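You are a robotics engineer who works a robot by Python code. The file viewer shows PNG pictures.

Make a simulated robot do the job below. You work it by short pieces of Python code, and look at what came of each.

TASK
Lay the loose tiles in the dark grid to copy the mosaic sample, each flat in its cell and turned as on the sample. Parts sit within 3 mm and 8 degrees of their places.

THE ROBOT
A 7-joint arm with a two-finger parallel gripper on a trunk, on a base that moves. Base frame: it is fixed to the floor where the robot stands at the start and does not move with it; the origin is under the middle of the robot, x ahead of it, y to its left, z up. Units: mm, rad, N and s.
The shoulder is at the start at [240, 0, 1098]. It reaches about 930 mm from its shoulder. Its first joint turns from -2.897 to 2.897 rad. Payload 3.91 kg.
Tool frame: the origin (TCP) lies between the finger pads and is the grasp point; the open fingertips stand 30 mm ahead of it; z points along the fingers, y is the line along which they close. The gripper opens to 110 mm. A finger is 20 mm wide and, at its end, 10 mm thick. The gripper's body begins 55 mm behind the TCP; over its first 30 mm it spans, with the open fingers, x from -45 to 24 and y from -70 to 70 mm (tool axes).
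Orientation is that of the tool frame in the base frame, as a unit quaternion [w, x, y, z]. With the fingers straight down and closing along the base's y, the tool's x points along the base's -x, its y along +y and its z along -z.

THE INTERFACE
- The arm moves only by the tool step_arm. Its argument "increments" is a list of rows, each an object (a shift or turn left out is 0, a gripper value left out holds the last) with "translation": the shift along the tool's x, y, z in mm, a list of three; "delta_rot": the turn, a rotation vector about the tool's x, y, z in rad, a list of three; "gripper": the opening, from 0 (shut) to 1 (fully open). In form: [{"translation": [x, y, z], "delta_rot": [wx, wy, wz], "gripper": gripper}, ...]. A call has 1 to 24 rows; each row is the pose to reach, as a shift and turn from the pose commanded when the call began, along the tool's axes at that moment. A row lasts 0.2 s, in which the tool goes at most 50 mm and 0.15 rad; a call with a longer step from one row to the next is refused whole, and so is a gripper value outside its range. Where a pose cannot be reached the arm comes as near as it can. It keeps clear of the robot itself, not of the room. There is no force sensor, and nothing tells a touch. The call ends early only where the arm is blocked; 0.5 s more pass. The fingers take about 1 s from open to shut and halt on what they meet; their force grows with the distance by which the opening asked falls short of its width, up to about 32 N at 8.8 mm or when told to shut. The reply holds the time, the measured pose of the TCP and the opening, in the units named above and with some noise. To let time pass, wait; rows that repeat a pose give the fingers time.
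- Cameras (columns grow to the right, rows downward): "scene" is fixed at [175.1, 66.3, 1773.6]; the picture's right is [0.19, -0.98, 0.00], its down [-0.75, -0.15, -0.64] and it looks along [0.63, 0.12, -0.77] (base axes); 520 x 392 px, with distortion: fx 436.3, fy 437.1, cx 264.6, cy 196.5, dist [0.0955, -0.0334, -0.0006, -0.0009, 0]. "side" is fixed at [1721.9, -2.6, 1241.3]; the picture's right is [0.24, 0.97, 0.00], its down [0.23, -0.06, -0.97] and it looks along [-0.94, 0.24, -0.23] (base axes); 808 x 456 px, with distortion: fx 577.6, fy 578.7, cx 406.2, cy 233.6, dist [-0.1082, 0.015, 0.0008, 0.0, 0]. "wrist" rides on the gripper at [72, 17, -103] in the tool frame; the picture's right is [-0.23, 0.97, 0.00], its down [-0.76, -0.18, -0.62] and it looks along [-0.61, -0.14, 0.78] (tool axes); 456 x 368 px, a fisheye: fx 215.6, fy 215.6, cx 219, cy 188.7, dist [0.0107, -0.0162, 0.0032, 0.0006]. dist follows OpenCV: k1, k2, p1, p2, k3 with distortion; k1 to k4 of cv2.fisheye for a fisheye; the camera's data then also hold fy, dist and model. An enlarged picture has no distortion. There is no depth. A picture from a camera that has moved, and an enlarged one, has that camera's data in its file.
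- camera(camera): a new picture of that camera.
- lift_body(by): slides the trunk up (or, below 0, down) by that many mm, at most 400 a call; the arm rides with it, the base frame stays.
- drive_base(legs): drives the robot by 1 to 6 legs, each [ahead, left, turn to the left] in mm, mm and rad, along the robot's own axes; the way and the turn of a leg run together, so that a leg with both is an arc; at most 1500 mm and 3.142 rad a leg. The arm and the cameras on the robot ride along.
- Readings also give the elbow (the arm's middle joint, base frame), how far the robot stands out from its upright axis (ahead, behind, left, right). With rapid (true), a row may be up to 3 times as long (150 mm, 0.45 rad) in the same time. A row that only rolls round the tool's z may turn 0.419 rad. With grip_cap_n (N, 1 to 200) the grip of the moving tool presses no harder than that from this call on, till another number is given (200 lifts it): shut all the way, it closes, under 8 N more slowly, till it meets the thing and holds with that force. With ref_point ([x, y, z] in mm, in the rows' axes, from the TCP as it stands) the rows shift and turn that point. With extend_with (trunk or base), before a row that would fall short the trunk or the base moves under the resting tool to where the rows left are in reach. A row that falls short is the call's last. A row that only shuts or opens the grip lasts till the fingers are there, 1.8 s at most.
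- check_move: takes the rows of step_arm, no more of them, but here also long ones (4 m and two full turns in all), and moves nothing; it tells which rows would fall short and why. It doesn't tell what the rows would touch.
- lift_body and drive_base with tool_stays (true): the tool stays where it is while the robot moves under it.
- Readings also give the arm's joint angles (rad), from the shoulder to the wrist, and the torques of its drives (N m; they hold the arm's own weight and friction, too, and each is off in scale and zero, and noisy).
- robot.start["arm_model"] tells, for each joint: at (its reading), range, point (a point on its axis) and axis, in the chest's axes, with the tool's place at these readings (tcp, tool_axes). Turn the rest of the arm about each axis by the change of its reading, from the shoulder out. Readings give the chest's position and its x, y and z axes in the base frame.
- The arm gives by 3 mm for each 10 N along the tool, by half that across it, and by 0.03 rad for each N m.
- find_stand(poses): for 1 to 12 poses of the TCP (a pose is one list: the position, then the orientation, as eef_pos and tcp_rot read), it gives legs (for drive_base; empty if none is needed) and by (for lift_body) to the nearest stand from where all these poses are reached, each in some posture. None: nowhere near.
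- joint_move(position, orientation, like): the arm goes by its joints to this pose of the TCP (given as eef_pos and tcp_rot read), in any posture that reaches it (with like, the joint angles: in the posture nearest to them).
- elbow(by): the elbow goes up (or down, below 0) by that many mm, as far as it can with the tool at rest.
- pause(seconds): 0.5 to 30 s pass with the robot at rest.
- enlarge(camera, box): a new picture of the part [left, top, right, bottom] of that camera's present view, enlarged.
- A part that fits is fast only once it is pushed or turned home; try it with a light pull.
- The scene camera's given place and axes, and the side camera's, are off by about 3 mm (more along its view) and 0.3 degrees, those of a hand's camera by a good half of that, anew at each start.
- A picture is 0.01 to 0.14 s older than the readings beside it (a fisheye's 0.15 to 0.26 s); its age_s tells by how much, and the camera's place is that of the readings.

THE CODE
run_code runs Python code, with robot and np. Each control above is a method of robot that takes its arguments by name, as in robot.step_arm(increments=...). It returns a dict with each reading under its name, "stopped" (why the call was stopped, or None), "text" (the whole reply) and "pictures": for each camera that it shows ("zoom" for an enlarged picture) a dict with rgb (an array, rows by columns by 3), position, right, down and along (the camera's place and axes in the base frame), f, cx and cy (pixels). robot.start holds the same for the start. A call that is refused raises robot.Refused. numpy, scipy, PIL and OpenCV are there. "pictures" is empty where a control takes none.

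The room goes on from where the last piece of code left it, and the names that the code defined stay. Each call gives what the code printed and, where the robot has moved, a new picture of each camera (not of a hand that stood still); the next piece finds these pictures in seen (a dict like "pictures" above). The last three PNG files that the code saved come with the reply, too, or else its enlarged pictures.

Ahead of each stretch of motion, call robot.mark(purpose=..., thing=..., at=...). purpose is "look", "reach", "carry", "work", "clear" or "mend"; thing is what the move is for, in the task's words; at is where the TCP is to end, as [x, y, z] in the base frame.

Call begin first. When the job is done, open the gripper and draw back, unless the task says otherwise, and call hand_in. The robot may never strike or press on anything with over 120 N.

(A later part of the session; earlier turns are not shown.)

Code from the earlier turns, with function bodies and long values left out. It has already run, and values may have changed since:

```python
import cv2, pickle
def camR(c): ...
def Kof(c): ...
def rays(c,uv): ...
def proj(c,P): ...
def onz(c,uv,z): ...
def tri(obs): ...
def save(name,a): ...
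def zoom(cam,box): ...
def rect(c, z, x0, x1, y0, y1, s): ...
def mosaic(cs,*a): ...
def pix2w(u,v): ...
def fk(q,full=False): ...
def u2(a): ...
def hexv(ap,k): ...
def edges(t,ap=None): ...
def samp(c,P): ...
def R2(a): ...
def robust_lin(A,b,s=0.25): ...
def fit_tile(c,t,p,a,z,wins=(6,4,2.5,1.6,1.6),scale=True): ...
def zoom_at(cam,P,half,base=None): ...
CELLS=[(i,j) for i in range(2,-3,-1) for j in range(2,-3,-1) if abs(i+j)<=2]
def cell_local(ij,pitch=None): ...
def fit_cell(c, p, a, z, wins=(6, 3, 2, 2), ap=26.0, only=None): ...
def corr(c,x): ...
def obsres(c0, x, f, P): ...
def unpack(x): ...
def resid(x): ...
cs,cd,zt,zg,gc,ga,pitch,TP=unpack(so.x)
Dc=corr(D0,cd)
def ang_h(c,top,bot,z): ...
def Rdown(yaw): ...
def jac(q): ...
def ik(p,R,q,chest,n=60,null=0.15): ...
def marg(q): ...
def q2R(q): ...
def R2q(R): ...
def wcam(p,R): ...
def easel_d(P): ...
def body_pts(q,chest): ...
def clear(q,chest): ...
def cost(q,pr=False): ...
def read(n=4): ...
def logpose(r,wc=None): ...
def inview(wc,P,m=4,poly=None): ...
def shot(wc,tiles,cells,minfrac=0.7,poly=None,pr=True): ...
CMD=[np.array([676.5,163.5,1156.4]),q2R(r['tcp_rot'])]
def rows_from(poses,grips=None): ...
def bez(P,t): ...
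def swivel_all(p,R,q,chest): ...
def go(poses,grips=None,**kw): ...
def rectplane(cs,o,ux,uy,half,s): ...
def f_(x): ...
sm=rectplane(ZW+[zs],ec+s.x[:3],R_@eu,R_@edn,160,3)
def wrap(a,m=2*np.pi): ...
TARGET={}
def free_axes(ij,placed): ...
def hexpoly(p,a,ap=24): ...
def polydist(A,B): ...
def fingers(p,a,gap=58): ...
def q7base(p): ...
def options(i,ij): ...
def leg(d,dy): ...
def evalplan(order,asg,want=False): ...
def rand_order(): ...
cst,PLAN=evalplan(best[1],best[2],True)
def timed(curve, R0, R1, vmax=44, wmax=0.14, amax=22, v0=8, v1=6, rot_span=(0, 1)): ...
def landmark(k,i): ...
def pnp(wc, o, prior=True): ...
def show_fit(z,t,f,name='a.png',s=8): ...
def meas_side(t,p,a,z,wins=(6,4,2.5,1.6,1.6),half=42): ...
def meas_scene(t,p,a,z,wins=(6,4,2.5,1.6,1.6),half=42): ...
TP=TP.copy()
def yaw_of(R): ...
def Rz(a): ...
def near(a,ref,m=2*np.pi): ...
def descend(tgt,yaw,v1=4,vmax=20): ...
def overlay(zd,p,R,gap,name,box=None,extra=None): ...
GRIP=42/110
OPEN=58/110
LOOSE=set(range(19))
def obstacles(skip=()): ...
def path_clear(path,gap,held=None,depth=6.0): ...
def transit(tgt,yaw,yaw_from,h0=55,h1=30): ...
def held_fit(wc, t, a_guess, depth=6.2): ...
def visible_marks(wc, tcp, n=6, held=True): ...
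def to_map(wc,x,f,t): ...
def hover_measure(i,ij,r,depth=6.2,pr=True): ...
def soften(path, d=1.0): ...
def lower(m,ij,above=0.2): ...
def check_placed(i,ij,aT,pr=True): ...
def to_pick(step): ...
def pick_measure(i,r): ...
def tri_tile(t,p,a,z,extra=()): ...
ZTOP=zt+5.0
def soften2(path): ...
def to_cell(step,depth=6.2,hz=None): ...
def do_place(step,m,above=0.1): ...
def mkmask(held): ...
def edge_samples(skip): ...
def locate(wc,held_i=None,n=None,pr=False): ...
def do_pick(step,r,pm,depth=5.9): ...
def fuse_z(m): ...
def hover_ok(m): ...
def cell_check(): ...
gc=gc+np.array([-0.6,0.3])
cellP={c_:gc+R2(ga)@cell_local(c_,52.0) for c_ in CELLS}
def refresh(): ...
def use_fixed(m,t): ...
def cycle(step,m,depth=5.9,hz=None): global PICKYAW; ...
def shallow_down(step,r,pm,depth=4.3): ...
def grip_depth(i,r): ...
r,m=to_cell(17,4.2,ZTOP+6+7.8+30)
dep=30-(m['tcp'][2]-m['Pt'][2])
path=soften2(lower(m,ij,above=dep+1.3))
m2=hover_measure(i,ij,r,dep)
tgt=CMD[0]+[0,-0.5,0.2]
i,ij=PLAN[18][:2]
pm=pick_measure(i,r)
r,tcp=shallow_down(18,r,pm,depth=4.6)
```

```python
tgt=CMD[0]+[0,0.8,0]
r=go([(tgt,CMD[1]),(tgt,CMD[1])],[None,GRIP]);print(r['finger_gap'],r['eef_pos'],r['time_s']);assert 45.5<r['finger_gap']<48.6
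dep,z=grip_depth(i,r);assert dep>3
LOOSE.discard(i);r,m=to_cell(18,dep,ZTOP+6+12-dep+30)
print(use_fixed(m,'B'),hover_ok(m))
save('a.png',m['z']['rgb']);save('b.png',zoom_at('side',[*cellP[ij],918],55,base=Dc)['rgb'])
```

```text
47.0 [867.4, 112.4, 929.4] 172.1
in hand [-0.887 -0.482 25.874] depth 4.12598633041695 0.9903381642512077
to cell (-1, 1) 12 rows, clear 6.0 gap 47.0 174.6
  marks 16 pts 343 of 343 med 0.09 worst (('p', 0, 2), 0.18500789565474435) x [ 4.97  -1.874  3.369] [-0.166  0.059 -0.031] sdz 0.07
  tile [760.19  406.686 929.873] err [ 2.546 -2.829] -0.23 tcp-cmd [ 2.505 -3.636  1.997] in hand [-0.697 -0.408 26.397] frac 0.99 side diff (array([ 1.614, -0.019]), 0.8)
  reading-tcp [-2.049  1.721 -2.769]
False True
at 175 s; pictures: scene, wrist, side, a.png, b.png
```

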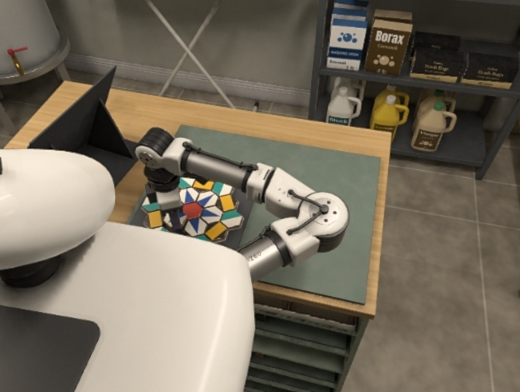

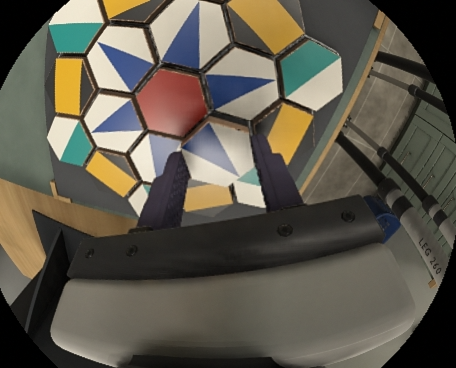

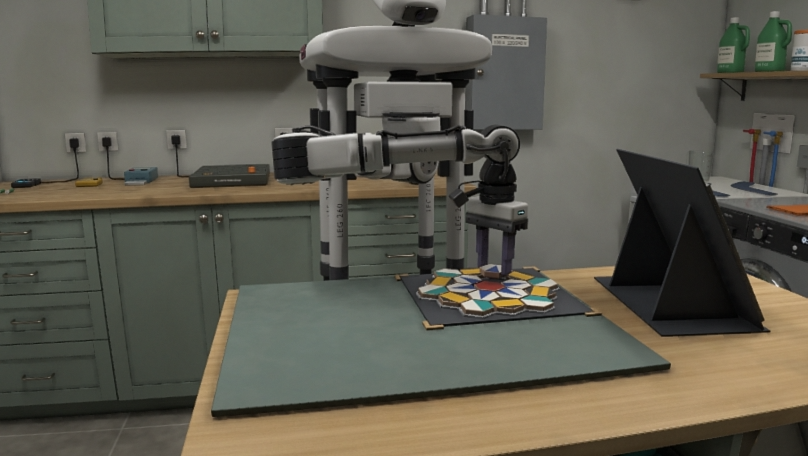

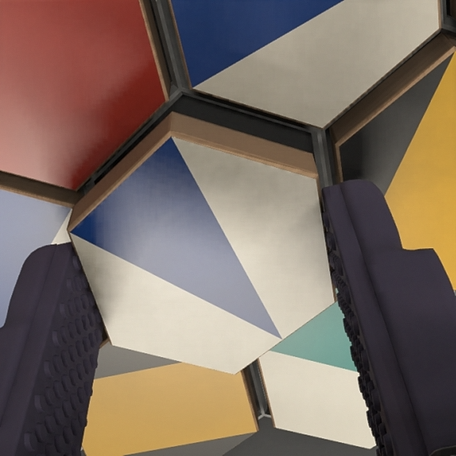

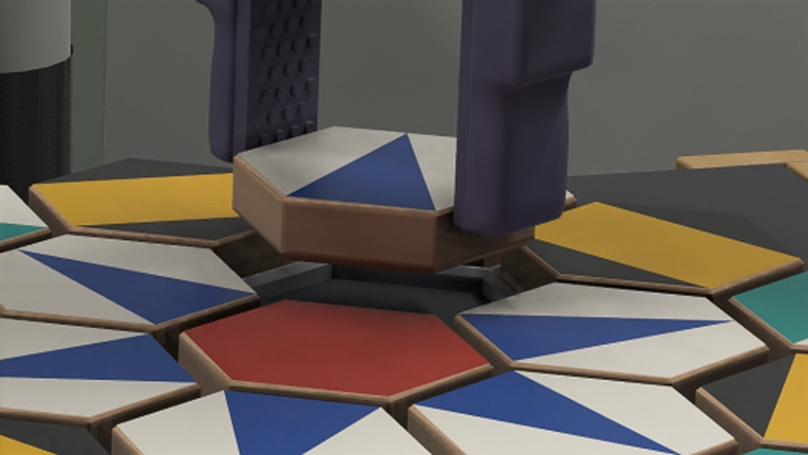

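```python
def fuse_cross(m):
    fs=m['fs']
    if fs is None or fs['frac']<0.45 or m.get('fixed'): return
    d=Dc['position'][:2]-m['Pt'][:2];d/=np.linalg.norm(d);v=fs['p']-m['Pt'][:2];c_=np.r_[v-d*(v@d),0];m['Pt']=m['Pt']+c_;m['tcp']=m['tcp']+c_
fuse_z(m);fuse_cross(m);dep=30-(m['tcp'][2]-m['Pt'][2]);print(dep)
path=soften2(lower(m,ij,above=dep+1.5))
r=go(path);print(r['eef_pos'],r['finger_gap'],r['time_s'])
m2=hover_measure(i,ij,r,dep);print(use_fixed(m2,'B'));fuse_z(m2);fuse_cross(m2);print('tips over neighbours',m2['tcp'][2]-30-ZTOP,'err',m2['Pt'][:2]-cellP[ij])
save('a.png',m2['z']['rgb']);save('b.png',zoom_at('side',[*cellP[ij],912],50,base=Dc)['rgb'])
```

```text
3.603238088863577
[755.2, 410.2, 939.2] 47.0 175.8
  marks 14 pts 325 of 325 med 0.08 worst (('p', 0, 2), 0.15387436716246516) x [3.592 0.302 3.279] [-0.259  0.161  0.181] sdz 0.06
  tile [756.52  410.046 914.541] err [-1.124  0.53 ] -0.07 tcp-cmd [-0.832  0.747 -1.119] in hand [-0.64  -0.05  26.239] frac 1.0 side diff (array([-0.123, -0.307]), 0.8)
False
tips over neighbours 0.3788974305548436 err [-1.254  0.226]
at 176 s; pictures: scene, wrist, side, a.png, b.png
```

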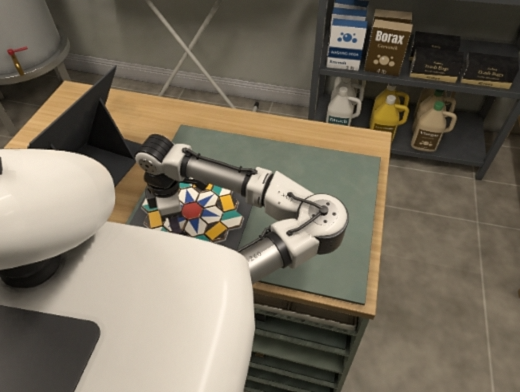

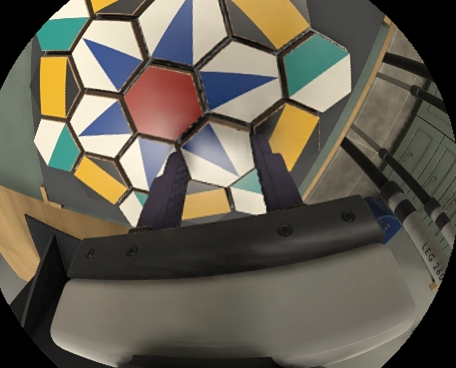

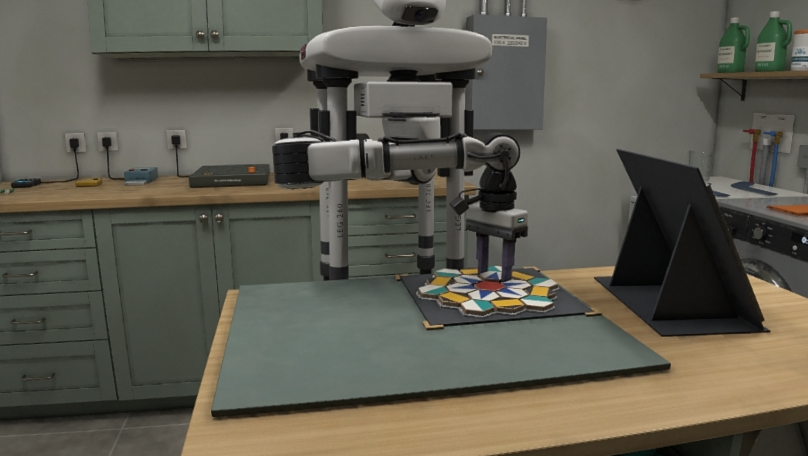

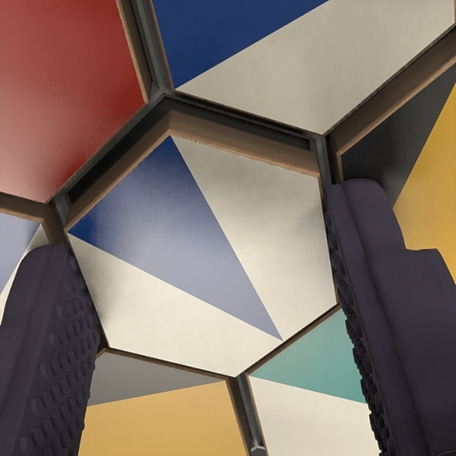

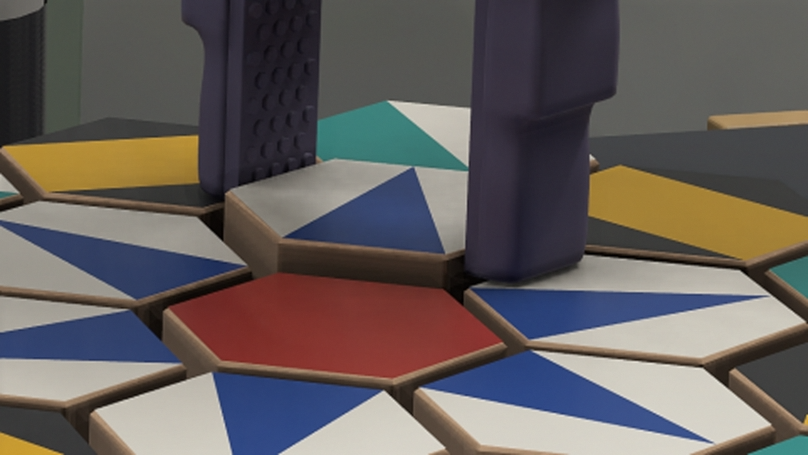

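```python
CMD[0]=m2['tcp'].copy();tgt=CMD[0]+[0.9,-0.2,0.3]
robot.mark(purpose='clear',thing='blue tile',at=[float(v) for v in tgt])
r=go([(tgt,CMD[1]),(tgt,CMD[1])],[None,OPEN]);print(r['finger_gap'],r['time_s'])
print(check_placed(i,ij,m['aT']),tri_tile('B',cellP[ij],m['aT'],ZTOP),cellP[ij])
save('b.png',zoom_at('side',[*cellP[ij],912],50,base=Dc)['rgb'])
```

```text
58.2 176.6
  placed (-1, 1) B err [ 0.087 -0.009] 0.3 ap 23.39 frac 0.84 rms 0.042 OK
True (array([757.603, 409.548, 910.347]), [(0.84, np.float64(0.3), np.float64(23.39)), (0.45, np.float64(0.67), np.float64(23.46))]) [757.644 409.515]
at 177 s; pictures: scene, wrist, side, b.png
```

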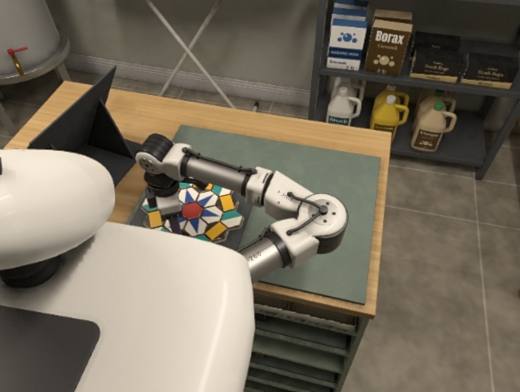

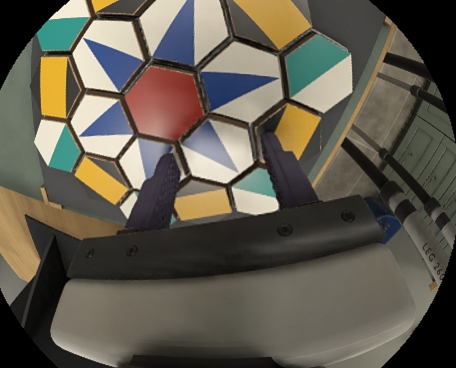

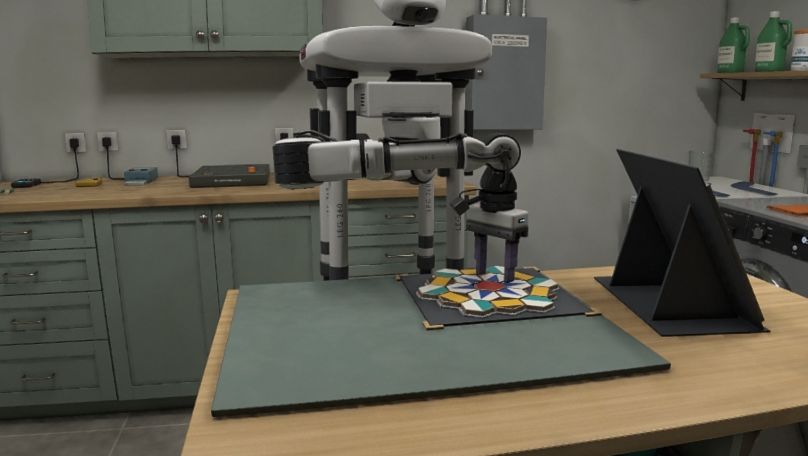

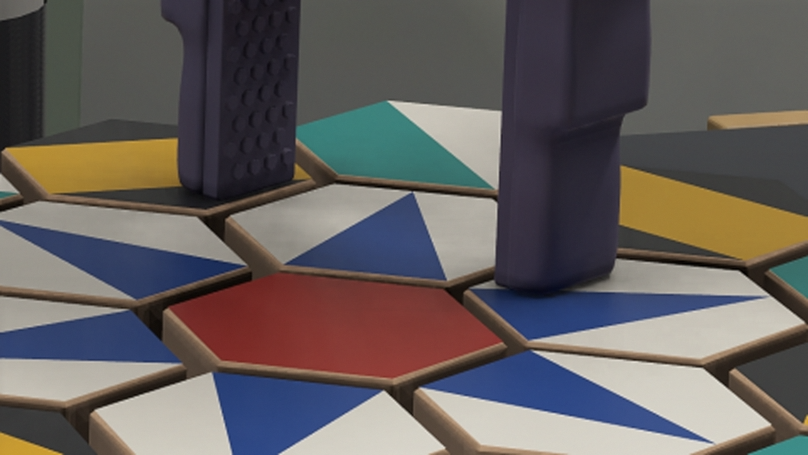

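```python
end=np.array([730,150,1090.]);p0=CMD[0]
cur=[bez([p0,p0+[0,0,70],p0+[0,-40,140],end],t) for t in np.linspace(0,1,150)]
path=timed(cur,CMD[1],np.array([0,0,np.radians(-70)]),rot_span=(0.12,1))
t=robot.check_move(increments=rows_from(path))['text'];print(t,len(path));assert t.startswith('every row')
robot.mark(purpose='clear',thing='finished mosaic',at=[float(v) for v in end])
r=go(path,[None,None]+[1.0]*(len(path)-2));print(r['eef_pos'],r['finger_gap'],r['time_s'])
for c_ in CELLS:
    t,ta=TARGET[c_];f=meas_side(t,cellP[c_],ga+ta,ZTOP,wins=(4,2.5,1.6,1.6));tt=tri_tile(t,cellP[c_],ga+ta,ZTOP)
    print(c_,t,'side',(f['p']-cellP[c_]).round(2),round(np.degrees(wrap(f['a']-ga-ta)),2),'frac',round(f['frac'],2),'ap',round(f['ap'],2),'rms',round(f['rms'],2),'| top height error',None if tt is None else round(tt[0][2]-ZTOP,2))
ZF=[corr(zoom_at('side',[*(gc+[dx,dy]),ZTOP],85,base=Dc),cd) for dx in(-70,70) for dy in(-70,70)]
top=mosaic(ZF,ZTOP,gc[0]-160,gc[0]+160,gc[1]-160,gc[1]+160,2)
save('a.png',np.concatenate([top,cv2.resize(sm,(top.shape[1],top.shape[0]),interpolation=cv2.INTER_AREA)],1));save('b.png',zoom_at('side',[*gc,908],130,base=Dc)['rgb'])
```

```text
every row is in reach 12
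[727.5, 151.6, 1087.4] 110.1 179.4
(2, 0) T side [0.37 0.03] -0.08 frac 1.0 ap 23.42 rms 0.05 | top height error -0.03
(2, -1) Y side [-0.3   0.35] 0.21 frac 1.0 ap 23.41 rms 0.03 | top height error -0.01
(2, -2) T side [-0.73  0.14] 0.03 frac 1.0 ap 23.42 rms 0.04 | top height error -0.05
(1, 1) Y side [0.61 0.01] -0.24 frac 1.0 ap 23.43 rms 0.01 | top height error -0.05
(1, 0) B side [-0.47  0.57] -0.14 frac 1.0 ap 23.43 rms 0.05 | top height error -0.02
(1, -1) B side [ 0.18 -0.07] -0.02 frac 1.0 ap 23.47 rms 0.05 | top height error -0.1
(1, -2) Y side [ 0.09 -0.38] -0.18 frac 1.0 ap 23.4 rms 0.01 | top height error 0.02
(0, 2) T side [-0.19 -0.72] -0.07 frac 1.0 ap 23.4 rms 0.05 | top height error 0.02
(0, 1) B side [-0.21 -0.56] -0.26 frac 1.0 ap 23.44 rms 0.07 | top height error -0.08
(0, 0) R side [-0.22  0.53] -0.11 frac 1.0 ap 23.41 rms 0.01 | top height error -0.04
(0, -1) B side [-0.34 -0.49] -0.27 frac 1.0 ap 23.42 rms 0.05 | top height error -0.02
(0, -2) T side [-0.44  0.41] 0.04 frac 1.0 ap 23.4 rms 0.05 | top height error -0.08
(-1, 2) Y side [-0.6  -0.02] 0.14 frac 1.0 ap 23.43 rms 0.02 | top height error -0.0
(-1, 1) B side [ 0.1  -0.01] 0.23 frac 1.0 ap 23.42 rms 0.05 | top height error -0.05
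(-1, 0) B side [-0.17 -0.58] -0.18 frac 1.0 ap 23.42 rms 0.06 | top height error -0.04
(-1, -1) Y side [ 0.56 -0.15] -0.09 frac 1.0 ap 23.45 rms 0.01 | top height error -0.06
(-2, 2) T side [-0.39 -0.23] -0.04 frac 1.0 ap 23.4 rms 0.05 | top height error None
(-2, 1) Y side [ 0.75 -0.03] -0.47 frac 1.0 ap 23.42 rms 0.04 | top height error None
(-2, 0) T side [-0.61  0.3 ] -0.03 frac 1.0 ap 23.37 rms 0.05 | top height error None
at 179 s; pictures: scene, wrist, side, a.png, b.png
```

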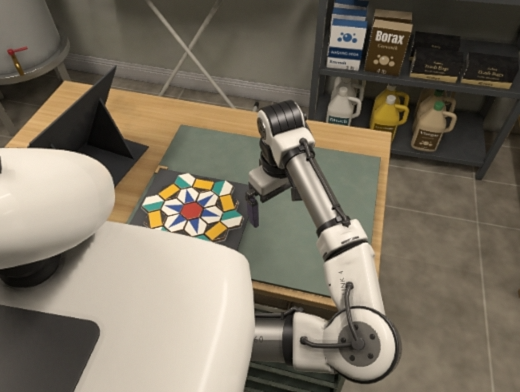

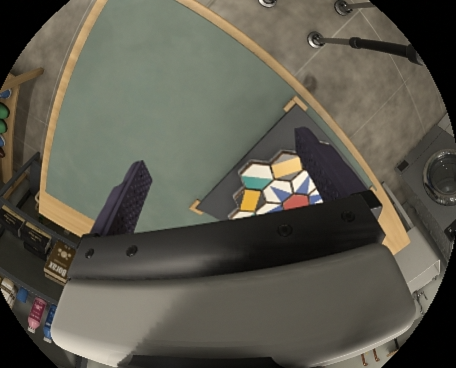

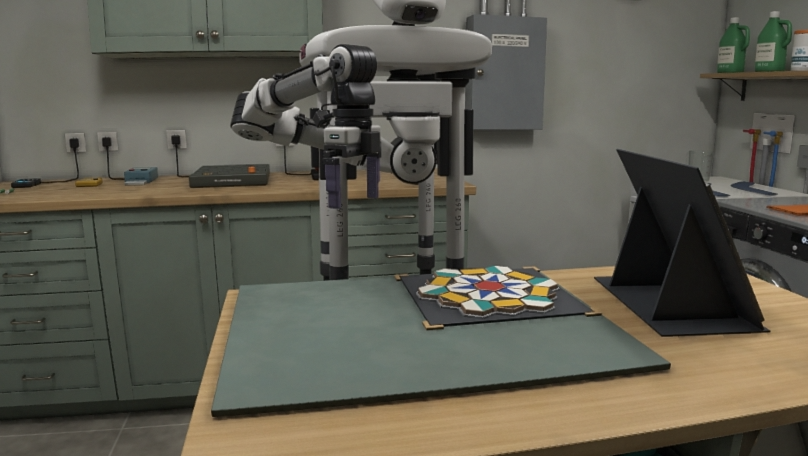

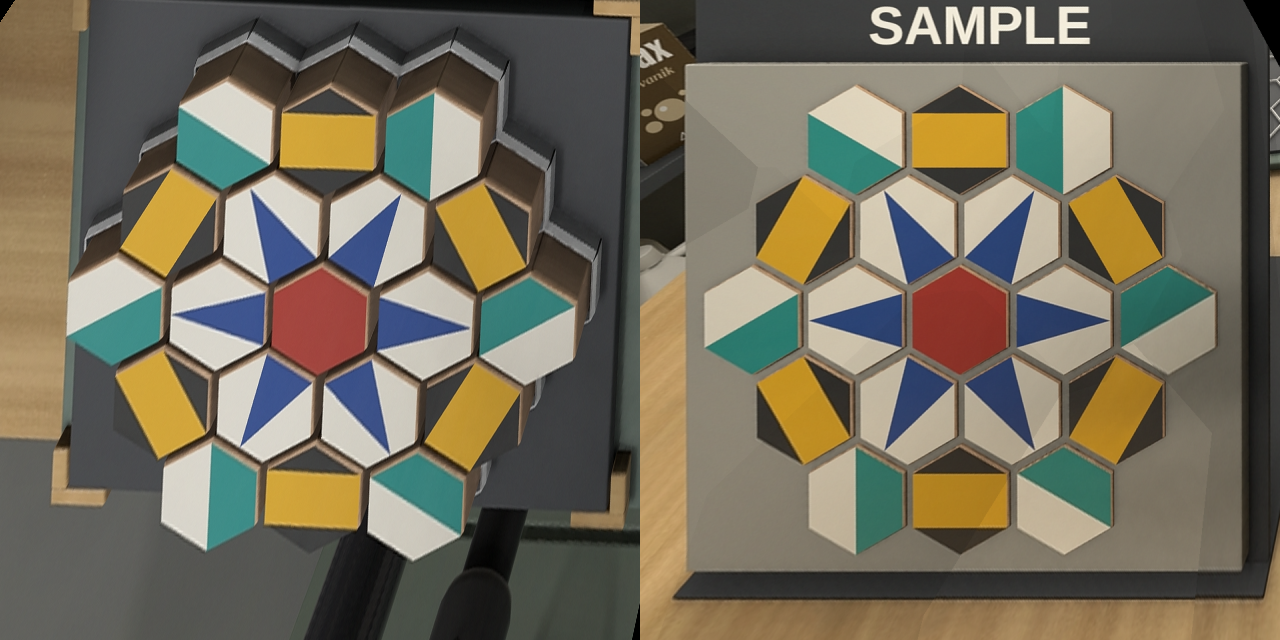

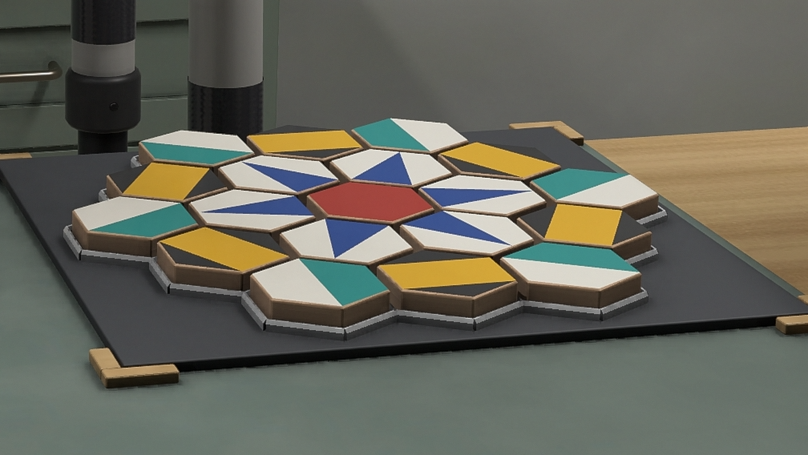

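Request:
hand_in()

```text
Handed in.
```

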